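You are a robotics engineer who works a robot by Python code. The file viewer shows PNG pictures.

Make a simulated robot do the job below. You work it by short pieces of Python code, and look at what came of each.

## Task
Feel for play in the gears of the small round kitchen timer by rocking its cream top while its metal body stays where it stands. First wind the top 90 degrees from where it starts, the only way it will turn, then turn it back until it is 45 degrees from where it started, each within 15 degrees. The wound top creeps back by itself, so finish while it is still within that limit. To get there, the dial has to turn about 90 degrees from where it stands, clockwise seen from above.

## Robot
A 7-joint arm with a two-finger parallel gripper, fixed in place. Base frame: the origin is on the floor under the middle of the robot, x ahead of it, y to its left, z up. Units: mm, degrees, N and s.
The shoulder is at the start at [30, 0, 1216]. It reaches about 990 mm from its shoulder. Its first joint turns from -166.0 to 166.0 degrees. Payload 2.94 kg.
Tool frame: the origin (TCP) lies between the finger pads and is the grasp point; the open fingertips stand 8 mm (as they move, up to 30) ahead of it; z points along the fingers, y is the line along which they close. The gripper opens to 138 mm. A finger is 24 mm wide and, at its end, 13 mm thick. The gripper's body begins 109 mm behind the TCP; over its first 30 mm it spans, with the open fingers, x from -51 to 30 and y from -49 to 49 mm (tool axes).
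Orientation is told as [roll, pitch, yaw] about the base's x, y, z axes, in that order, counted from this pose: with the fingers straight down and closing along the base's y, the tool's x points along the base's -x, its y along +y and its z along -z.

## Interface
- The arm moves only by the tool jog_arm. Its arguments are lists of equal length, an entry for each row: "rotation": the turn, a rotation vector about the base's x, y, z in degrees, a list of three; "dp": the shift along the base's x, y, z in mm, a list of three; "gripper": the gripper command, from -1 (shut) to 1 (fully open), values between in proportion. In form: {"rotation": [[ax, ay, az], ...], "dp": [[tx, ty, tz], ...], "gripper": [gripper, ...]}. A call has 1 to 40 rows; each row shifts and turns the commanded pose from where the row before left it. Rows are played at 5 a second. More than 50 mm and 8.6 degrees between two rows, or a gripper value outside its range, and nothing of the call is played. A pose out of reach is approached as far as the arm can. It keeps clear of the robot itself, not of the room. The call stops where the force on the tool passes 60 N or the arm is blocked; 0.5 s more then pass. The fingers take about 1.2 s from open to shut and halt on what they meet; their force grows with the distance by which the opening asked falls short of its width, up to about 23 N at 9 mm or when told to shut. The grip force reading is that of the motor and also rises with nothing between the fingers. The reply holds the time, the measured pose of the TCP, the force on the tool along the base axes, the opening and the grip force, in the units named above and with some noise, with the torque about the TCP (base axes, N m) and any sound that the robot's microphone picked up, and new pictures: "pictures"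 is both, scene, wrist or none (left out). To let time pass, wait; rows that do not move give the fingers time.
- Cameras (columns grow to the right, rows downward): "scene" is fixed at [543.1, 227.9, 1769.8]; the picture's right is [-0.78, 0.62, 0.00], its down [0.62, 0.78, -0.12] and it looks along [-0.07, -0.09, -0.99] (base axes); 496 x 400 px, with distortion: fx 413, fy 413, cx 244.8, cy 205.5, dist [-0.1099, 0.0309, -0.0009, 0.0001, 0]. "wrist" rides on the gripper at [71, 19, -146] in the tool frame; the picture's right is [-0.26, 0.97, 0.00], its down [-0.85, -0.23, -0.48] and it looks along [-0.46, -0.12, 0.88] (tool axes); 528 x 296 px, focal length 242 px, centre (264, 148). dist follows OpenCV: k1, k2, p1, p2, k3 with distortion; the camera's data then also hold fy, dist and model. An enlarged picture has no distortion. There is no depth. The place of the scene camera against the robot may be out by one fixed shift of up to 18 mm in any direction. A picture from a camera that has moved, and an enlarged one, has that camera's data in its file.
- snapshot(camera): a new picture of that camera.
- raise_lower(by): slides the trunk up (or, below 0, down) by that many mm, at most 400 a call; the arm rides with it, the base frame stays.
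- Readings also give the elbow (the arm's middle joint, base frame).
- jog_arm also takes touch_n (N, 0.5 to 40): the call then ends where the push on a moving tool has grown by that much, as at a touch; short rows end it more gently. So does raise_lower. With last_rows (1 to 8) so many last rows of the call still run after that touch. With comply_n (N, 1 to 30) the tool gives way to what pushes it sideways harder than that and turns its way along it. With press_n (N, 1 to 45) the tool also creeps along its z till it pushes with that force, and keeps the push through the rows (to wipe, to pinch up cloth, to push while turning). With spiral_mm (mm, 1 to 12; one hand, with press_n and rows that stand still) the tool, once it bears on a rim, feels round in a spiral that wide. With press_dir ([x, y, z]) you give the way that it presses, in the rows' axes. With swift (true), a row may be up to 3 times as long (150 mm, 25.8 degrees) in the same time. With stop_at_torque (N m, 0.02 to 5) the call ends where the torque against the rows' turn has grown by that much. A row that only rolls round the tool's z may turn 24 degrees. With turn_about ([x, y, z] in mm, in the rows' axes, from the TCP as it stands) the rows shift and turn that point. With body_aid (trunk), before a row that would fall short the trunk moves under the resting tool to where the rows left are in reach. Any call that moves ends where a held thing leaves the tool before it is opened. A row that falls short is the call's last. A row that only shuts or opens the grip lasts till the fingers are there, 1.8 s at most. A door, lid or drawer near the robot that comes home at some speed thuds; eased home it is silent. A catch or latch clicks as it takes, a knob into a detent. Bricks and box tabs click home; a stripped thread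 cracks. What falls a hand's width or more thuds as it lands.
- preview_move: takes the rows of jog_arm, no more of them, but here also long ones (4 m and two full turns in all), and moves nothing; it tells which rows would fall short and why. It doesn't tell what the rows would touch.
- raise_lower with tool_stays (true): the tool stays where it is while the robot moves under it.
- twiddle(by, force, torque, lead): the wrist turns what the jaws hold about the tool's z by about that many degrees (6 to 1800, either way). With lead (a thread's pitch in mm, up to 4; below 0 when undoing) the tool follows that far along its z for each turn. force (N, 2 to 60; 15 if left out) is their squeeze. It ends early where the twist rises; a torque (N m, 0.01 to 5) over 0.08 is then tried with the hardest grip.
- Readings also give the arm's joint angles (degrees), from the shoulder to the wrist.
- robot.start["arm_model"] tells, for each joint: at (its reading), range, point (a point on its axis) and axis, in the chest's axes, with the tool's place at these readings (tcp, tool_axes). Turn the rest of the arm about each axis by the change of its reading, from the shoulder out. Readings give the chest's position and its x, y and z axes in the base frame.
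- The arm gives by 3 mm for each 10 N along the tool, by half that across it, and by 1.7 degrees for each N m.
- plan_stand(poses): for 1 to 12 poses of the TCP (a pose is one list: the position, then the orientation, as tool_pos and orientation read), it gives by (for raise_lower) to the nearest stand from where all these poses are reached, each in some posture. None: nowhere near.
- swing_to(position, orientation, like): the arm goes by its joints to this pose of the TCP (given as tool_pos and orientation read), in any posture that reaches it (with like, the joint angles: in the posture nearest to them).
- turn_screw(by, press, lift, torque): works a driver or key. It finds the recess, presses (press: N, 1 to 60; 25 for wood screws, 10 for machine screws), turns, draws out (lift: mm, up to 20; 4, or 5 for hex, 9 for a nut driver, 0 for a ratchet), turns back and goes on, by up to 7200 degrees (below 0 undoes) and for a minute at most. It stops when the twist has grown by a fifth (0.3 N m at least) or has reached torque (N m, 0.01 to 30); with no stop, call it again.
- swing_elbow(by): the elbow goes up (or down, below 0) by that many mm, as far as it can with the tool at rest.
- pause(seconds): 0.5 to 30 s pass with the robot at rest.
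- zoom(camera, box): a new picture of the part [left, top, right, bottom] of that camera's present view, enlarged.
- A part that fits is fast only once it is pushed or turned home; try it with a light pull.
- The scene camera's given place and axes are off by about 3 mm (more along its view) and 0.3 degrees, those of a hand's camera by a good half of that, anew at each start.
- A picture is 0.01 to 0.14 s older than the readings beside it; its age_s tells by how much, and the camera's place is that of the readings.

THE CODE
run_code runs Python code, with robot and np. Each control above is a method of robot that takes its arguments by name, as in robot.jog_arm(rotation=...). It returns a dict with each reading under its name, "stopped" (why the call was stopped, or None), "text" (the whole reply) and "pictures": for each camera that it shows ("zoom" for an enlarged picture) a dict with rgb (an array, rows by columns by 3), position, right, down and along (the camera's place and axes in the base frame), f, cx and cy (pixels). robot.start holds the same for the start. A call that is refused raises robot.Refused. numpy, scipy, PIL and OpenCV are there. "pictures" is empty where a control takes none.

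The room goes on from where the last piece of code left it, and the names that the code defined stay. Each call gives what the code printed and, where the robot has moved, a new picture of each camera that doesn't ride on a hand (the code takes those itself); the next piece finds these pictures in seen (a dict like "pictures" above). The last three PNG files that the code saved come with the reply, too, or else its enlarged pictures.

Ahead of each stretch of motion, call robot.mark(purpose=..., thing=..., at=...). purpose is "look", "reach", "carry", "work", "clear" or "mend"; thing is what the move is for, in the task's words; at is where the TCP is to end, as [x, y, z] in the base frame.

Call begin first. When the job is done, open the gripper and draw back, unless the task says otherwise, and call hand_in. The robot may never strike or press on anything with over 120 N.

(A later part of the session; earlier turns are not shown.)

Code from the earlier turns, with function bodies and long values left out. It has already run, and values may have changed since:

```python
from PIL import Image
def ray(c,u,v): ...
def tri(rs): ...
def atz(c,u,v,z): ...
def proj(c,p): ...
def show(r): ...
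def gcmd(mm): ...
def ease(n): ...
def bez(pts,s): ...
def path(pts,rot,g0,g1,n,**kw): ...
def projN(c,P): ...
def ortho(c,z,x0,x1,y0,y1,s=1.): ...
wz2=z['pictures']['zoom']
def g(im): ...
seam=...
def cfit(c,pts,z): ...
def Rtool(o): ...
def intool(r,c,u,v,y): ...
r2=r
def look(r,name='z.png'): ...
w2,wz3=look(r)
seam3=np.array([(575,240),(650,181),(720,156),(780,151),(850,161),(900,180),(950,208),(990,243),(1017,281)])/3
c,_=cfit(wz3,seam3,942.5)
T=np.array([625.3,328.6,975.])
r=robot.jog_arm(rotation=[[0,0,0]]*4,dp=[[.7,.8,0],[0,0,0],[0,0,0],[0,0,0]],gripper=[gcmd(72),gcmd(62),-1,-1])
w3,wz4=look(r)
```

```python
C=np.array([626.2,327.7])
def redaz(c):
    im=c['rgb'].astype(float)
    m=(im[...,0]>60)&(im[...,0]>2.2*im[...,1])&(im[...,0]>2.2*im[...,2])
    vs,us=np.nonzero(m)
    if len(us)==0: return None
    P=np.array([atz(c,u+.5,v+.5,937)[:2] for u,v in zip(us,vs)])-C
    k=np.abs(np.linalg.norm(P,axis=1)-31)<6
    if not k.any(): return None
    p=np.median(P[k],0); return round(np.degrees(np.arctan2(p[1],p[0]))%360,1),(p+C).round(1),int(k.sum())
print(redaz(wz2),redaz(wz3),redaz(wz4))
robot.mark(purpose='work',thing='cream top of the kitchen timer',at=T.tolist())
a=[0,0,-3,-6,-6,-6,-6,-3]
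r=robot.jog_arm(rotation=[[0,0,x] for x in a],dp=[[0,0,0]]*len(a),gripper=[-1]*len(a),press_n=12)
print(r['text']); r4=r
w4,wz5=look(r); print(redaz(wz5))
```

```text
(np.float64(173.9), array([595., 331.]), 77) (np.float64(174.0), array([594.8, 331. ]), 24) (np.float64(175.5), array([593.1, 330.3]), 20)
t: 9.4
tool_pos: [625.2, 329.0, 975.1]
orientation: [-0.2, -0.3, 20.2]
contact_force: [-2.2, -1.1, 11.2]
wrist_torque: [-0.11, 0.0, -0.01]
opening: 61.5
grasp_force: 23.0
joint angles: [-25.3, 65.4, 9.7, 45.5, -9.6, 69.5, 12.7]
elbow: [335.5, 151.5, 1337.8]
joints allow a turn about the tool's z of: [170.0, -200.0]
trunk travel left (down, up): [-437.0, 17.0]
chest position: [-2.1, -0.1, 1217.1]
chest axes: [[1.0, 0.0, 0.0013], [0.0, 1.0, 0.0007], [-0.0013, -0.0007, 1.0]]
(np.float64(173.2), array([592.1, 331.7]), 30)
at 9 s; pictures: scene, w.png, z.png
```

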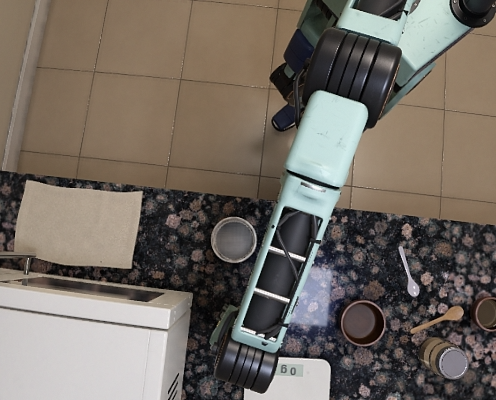

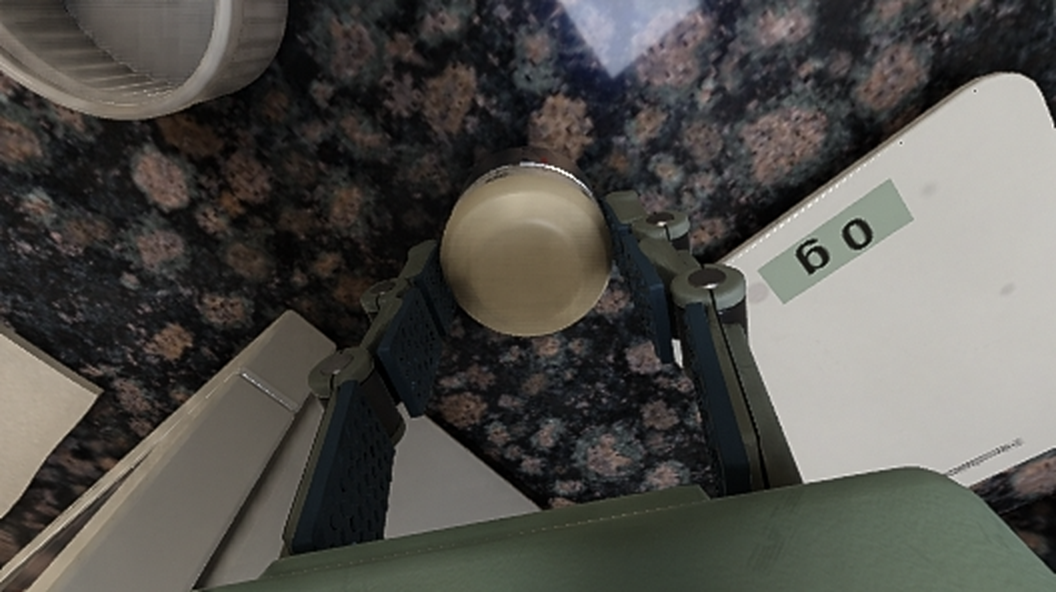

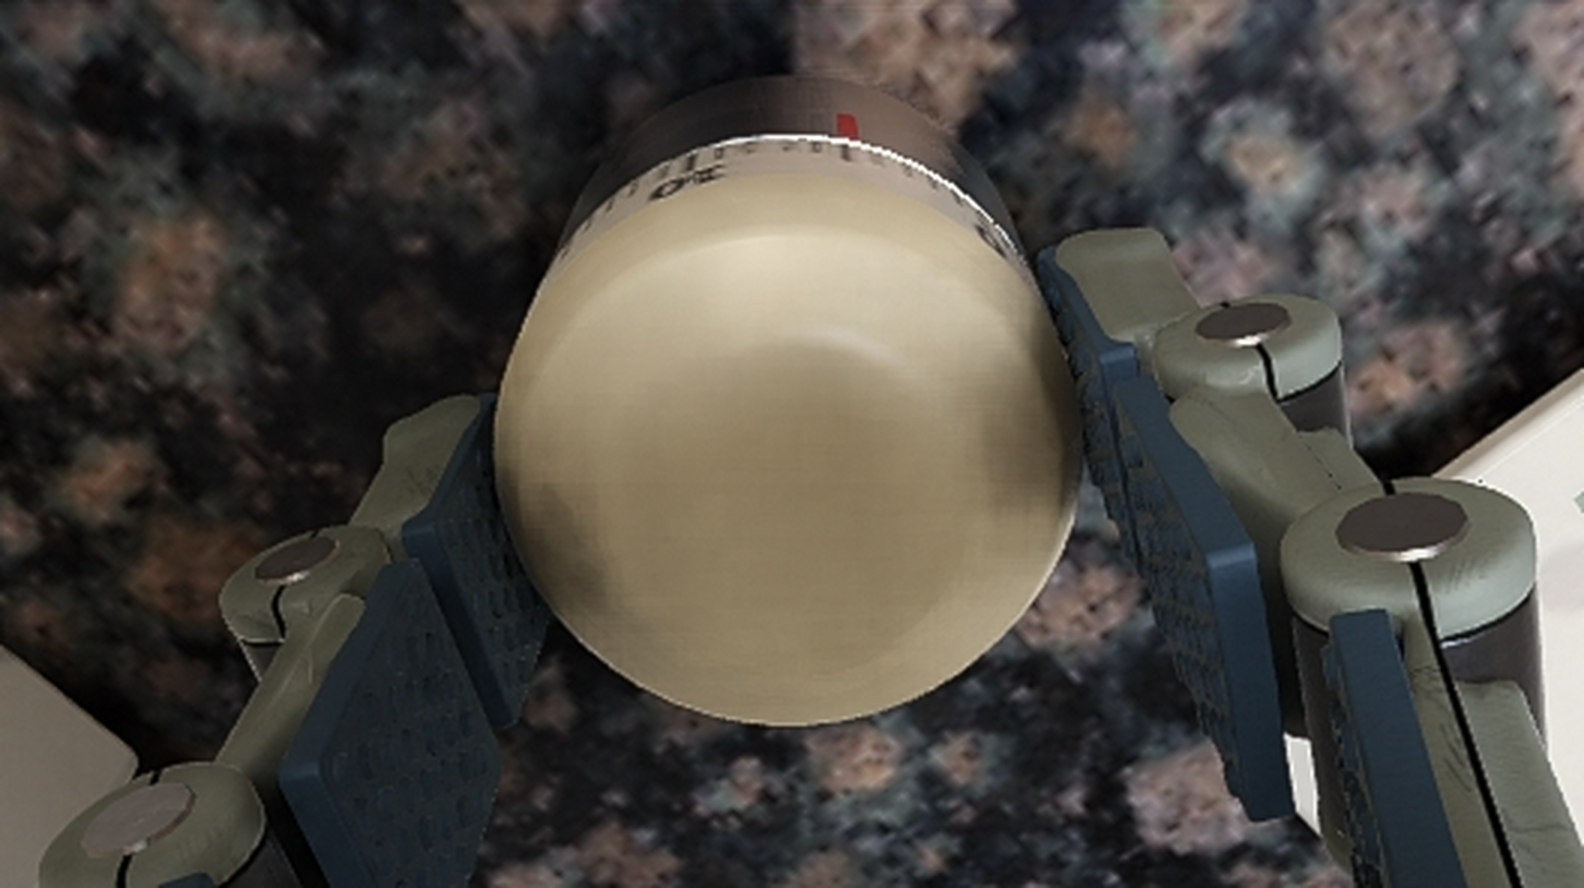

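```python
robot.mark(purpose='work',thing='cream top of the kitchen timer',at=T.tolist())
a=[-4,-7.5,-7.5,-7.5,-7.5,-7.5,-7.5,-7.5,-4]
r=robot.jog_arm(rotation=[[0,0,x] for x in a],dp=[[0,0,0]]*len(a),gripper=[-1]*len(a),press_n=12)
print(r['text']); r5=r
w5,wz6=look(r); print(redaz(wz6))
```

```text
t: 11.6
tool_pos: [625.2, 328.6, 975.1]
orientation: [-0.1, -0.3, -40.1]
contact_force: [-0.6, -2.3, 13.2]
wrist_torque: [-0.16, 0.11, 0.01]
opening: 61.5
grasp_force: 23.1
joint angles: [-29.4, 65.3, -1.1, 45.1, 0.7, 69.6, 69.0]
elbow: [326.8, 168.2, 1337.7]
joints allow a turn about the tool's z of: [110.0, -260.0]
trunk travel left (down, up): [-437.0, 17.0]
chest position: [-2.0, -0.2, 1217.1]
chest axes: [[1.0, 0.0, 0.0012], [0.0, 1.0, 0.0008], [-0.0012, -0.0008, 1.0]]
(np.float64(172.2), array([593.3, 332.2]), 18)
at 12 s; pictures: scene, w.png, z.png
```

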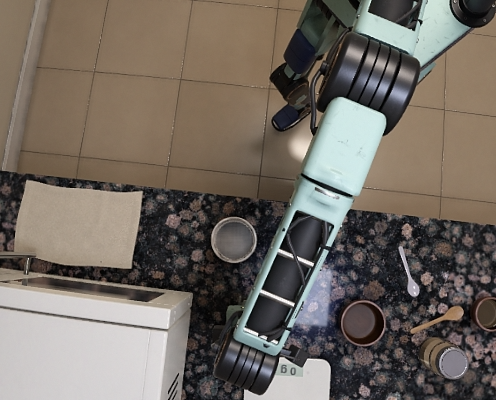

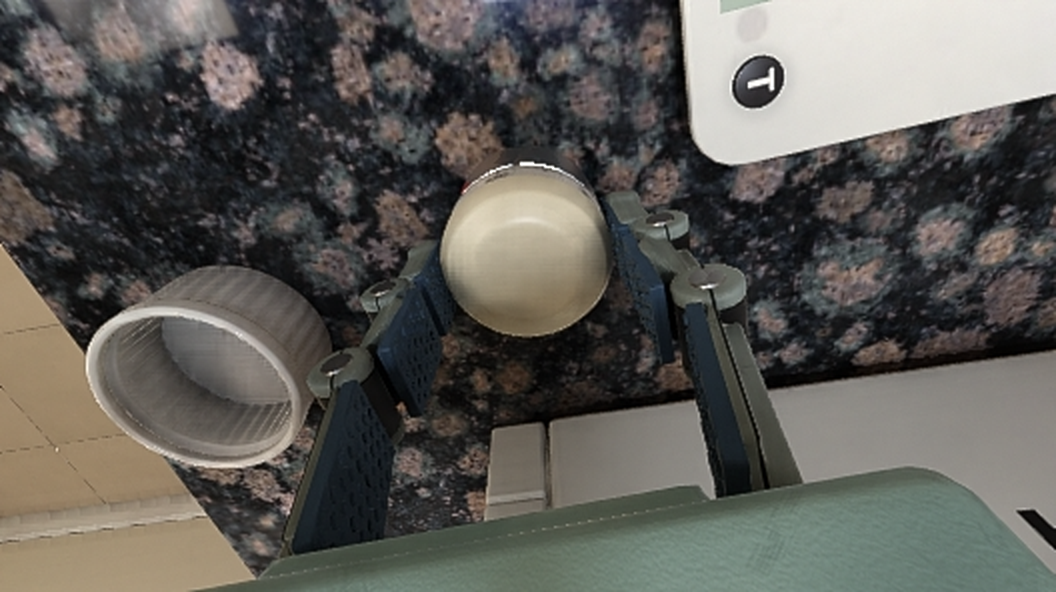

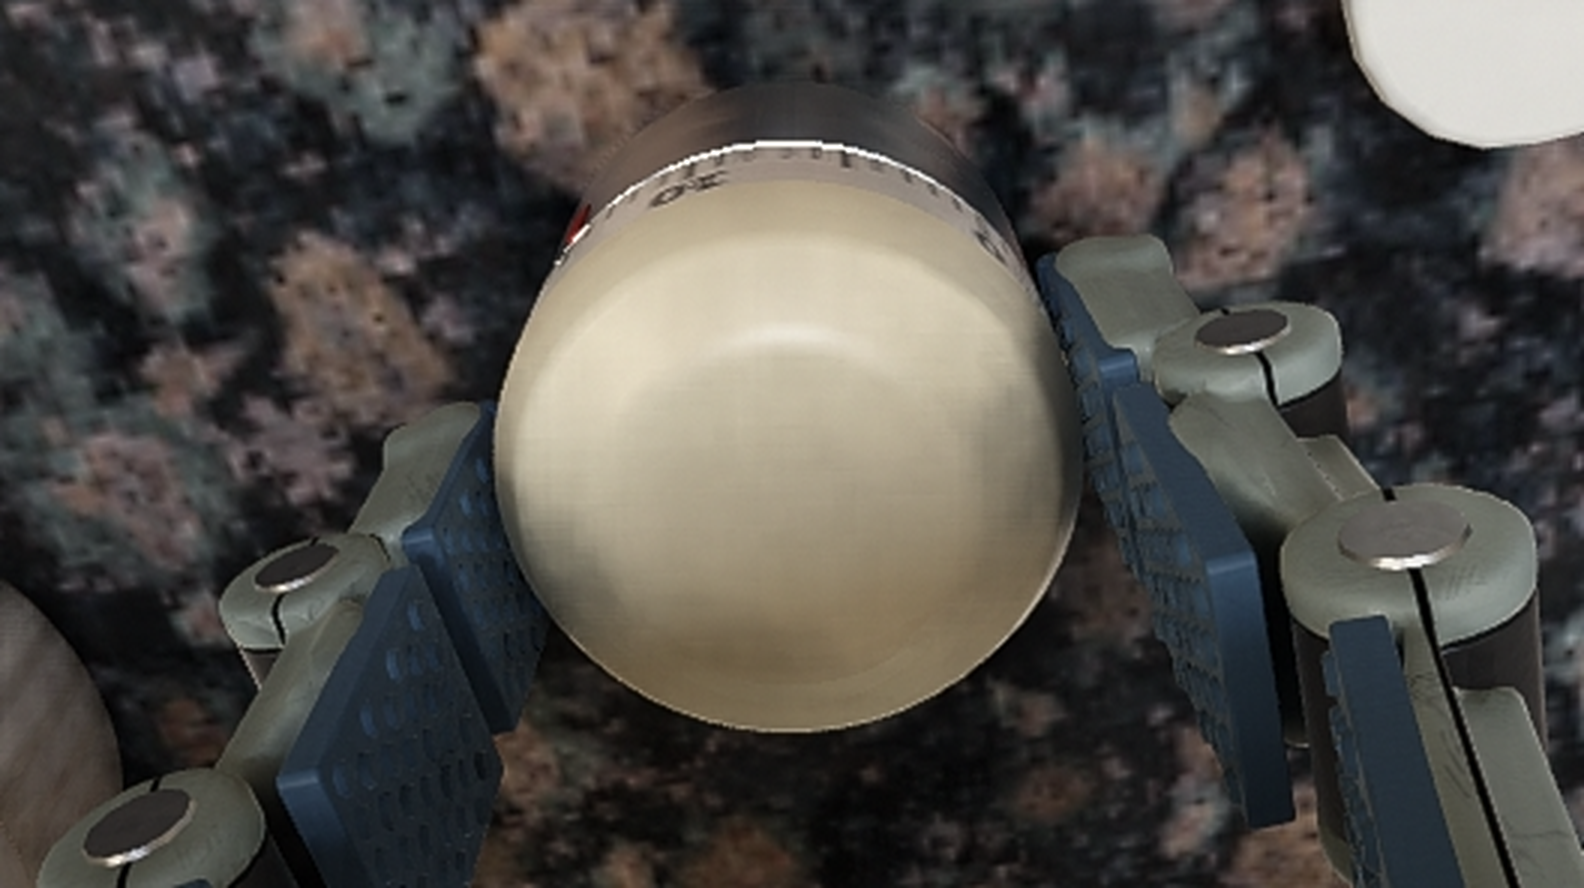

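```python
robot.mark(purpose='work',thing='cream top of the kitchen timer',at=T.tolist())
a=[3.5,7,7,7,7,7,3.5]
r=robot.jog_arm(rotation=[[0,0,x] for x in a],dp=[[0,0,0]]*len(a),gripper=[-1]*len(a),press_n=12)
print(r['text']); r6=r
w6,wz7=look(r); print(redaz(wz7))
```

```text
t: 13.4
tool_pos: [625.2, 329.0, 975.1]
orientation: [-0.1, -0.5, 1.3]
contact_force: [1.0, -1.1, 12.0]
wrist_torque: [-0.08, 0.01, -0.07]
opening: 61.5
grasp_force: 22.4
joint angles: [-26.8, 65.0, 5.8, 45.9, -6.0, 69.0, 30.2]
elbow: [329.5, 155.2, 1336.5]
joints allow a turn about the tool's z of: [160.0, -220.0]
trunk travel left (down, up): [-437.0, 17.0]
chest position: [-2.1, -0.3, 1217.2]
chest axes: [[1.0, 0.0, 0.0013], [0.0, 1.0, 0.0009], [-0.0013, -0.0009, 1.0]]
(np.float64(173.9), array([593.8, 331.2]), 43)
at 13 s; pictures: scene, w.png, z.png
```

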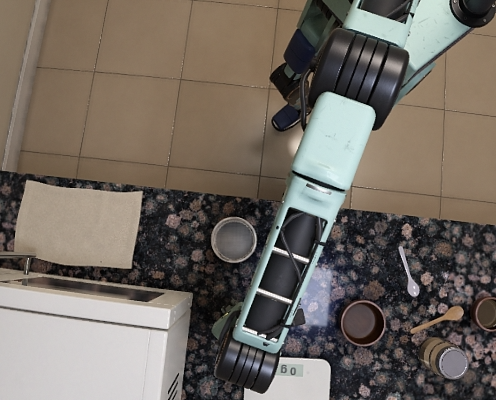

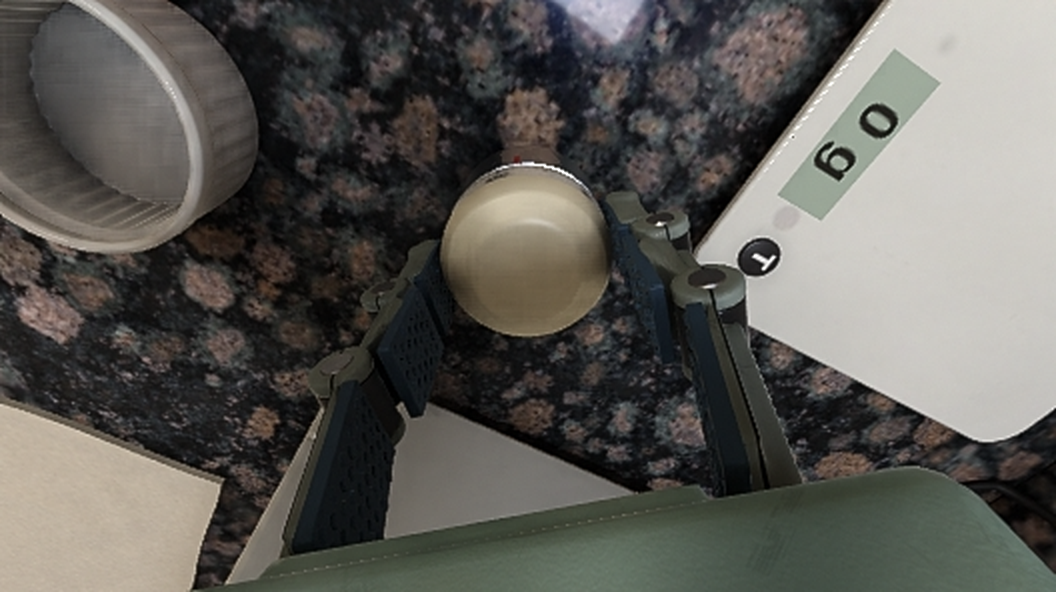

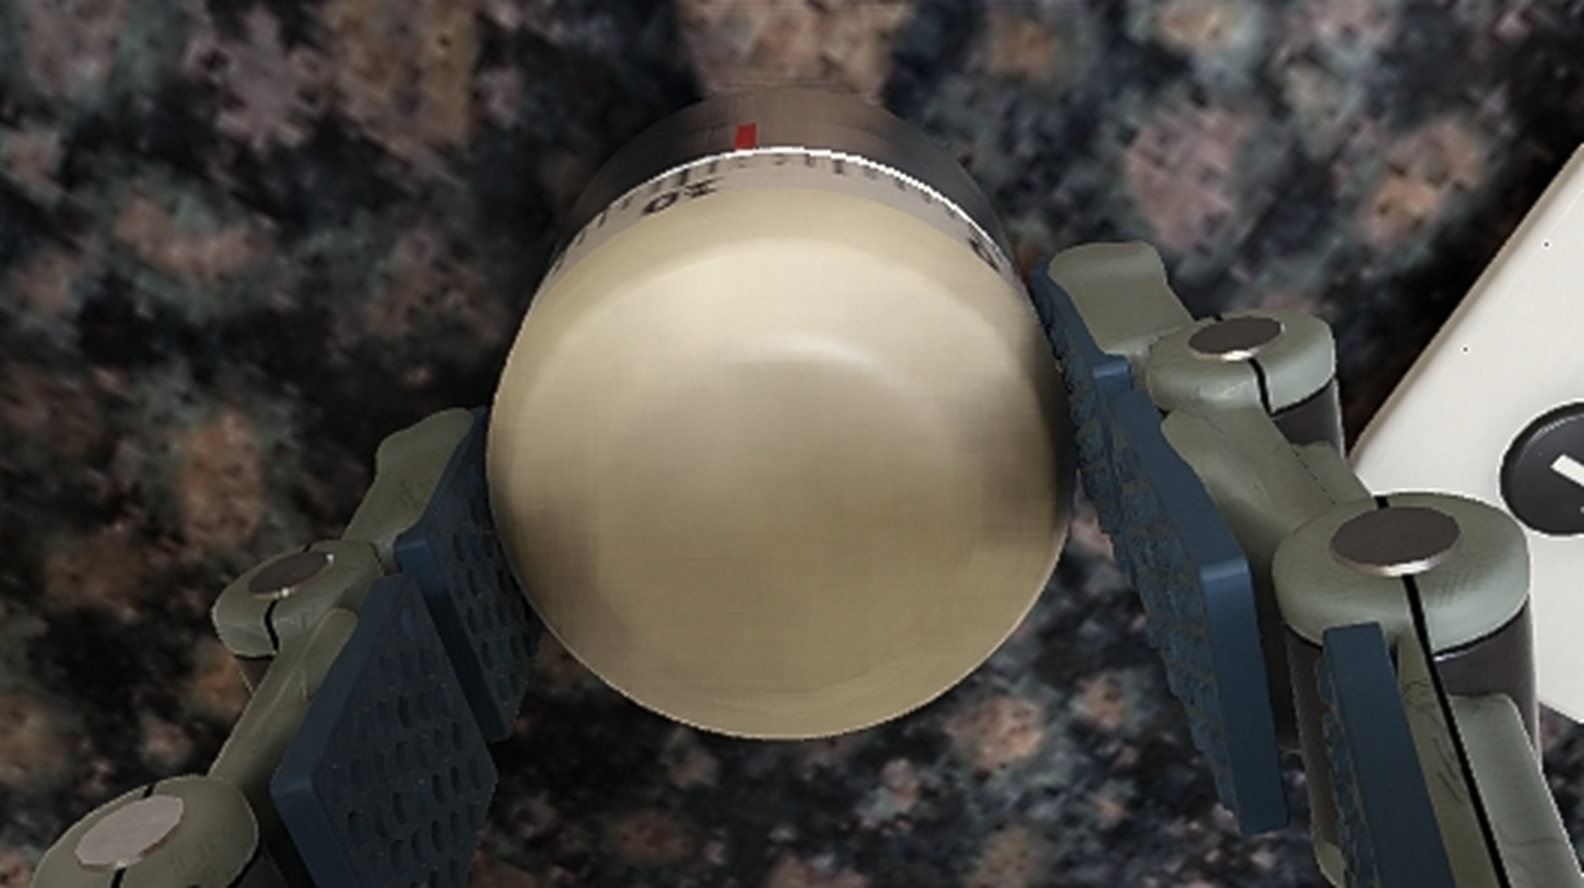

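```python
E=np.array([535,325,1070.])
robot.mark(purpose='clear',thing='cream top of the kitchen timer',at=E.tolist())
s=ease(9); P=bez([T,T+[0,0,50],T+[0,0,75],T+[-15,0,92],E],s)
dp=[[0,0,2],[0,0,1.5],[0,0,0],[0,0,0]]+np.diff(P,axis=0).tolist()
gr=[gcmd(60),gcmd(75),gcmd(92),gcmd(92)]+[gcmd(92)]*9
r=robot.jog_arm(rotation=[[0,0,0]]*len(dp),dp=dp,gripper=gr)
print(r['text']); r7=r
c=robot.snapshot(camera='wrist')['pictures']['wrist']
Image.fromarray(c['rgb']).resize((1056,592),Image.LANCZOS).save('w.png')
u,v=proj(c,[626,328,942])
zr=robot.zoom(camera='wrist',box=[int(u-64),int(v-36),int(u+64),int(v+36)]); c2=zr['pictures']['zoom']
Image.fromarray(c2['rgb']).resize((528*3,296*3),Image.LANCZOS).save('z.png')
print(redaz(c2),zr.get('t'))
```

```text
t: 16.6
tool_pos: [534.5, 325.9, 1065.0]
orientation: [0.0, -0.3, 1.3]
contact_force: [-0.5, 0.2, 0.3]
wrist_torque: [0.02, -0.03, 0.0]
opening: 92.1
grasp_force: 0.0
joint angles: [-29.1, 42.7, 6.4, 73.0, -5.0, 64.3, 34.6]
elbow: [261.6, 135.6, 1455.8]
joints allow a turn about the tool's z of: [160.0, -230.0]
trunk travel left (down, up): [-437.0, 17.0]
chest position: [-0.7, 0.5, 1215.4]
chest axes: [[1.0, 0.0, 0.0001], [0.0, 1.0, 0.0], [-0.0001, 0.0, 1.0]]
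(np.float64(172.8), array([594.4, 331.7]), 104) None
at 17 s; pictures: scene, w.png, z.png
```

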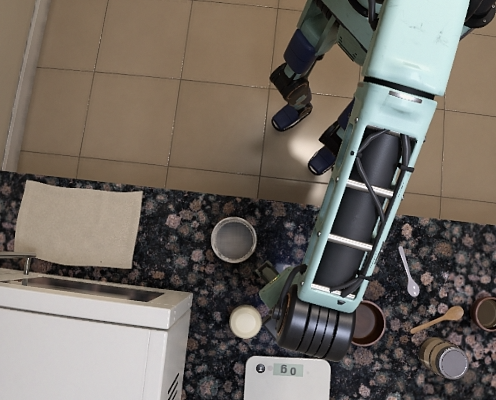

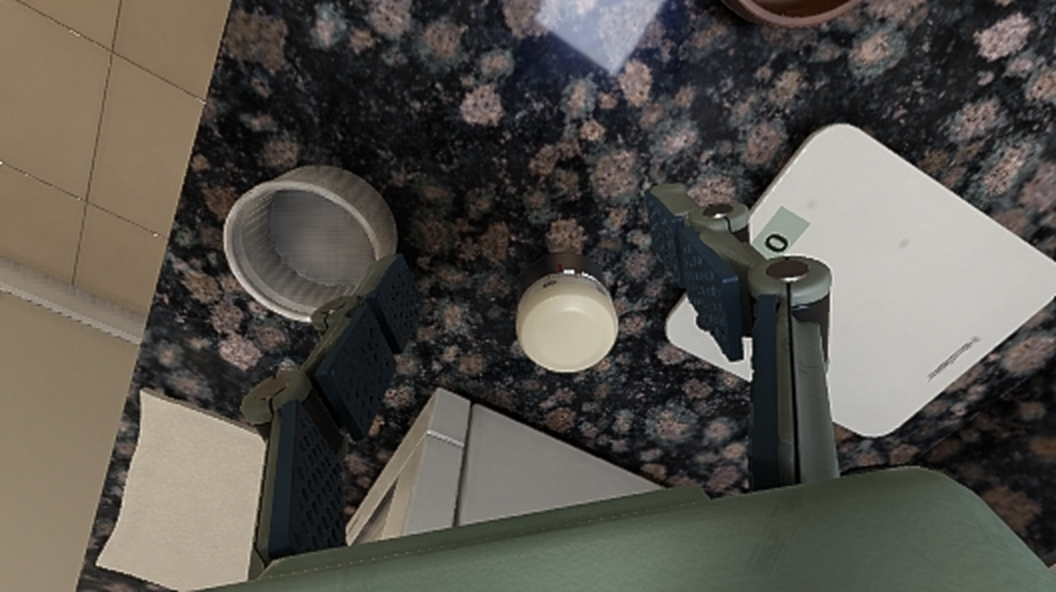

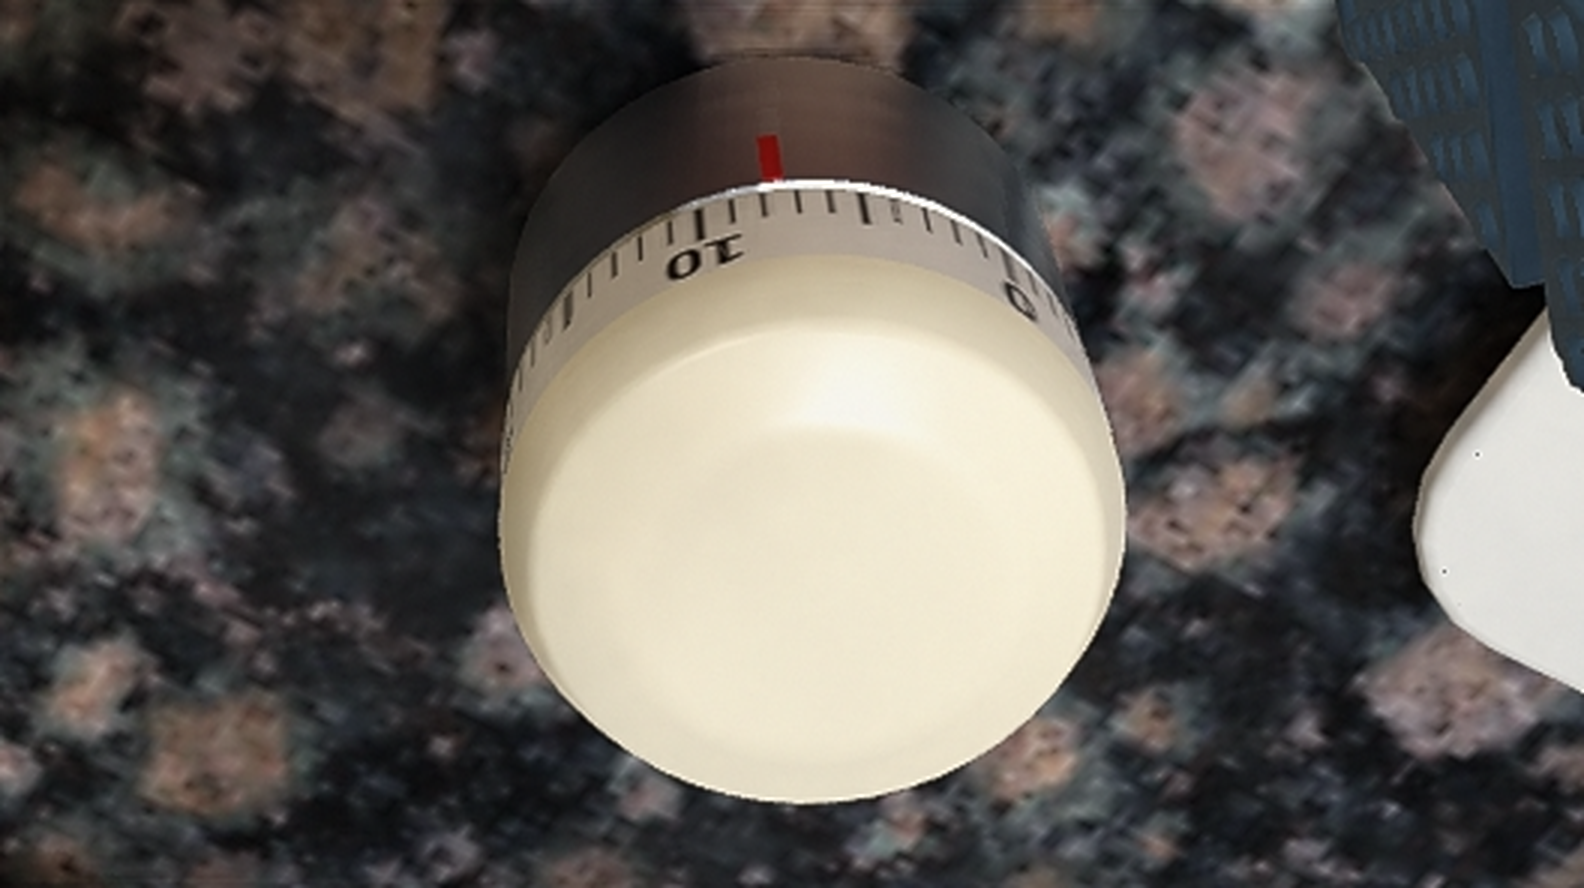

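Request:
hand_in()

```text
Handed in.
```

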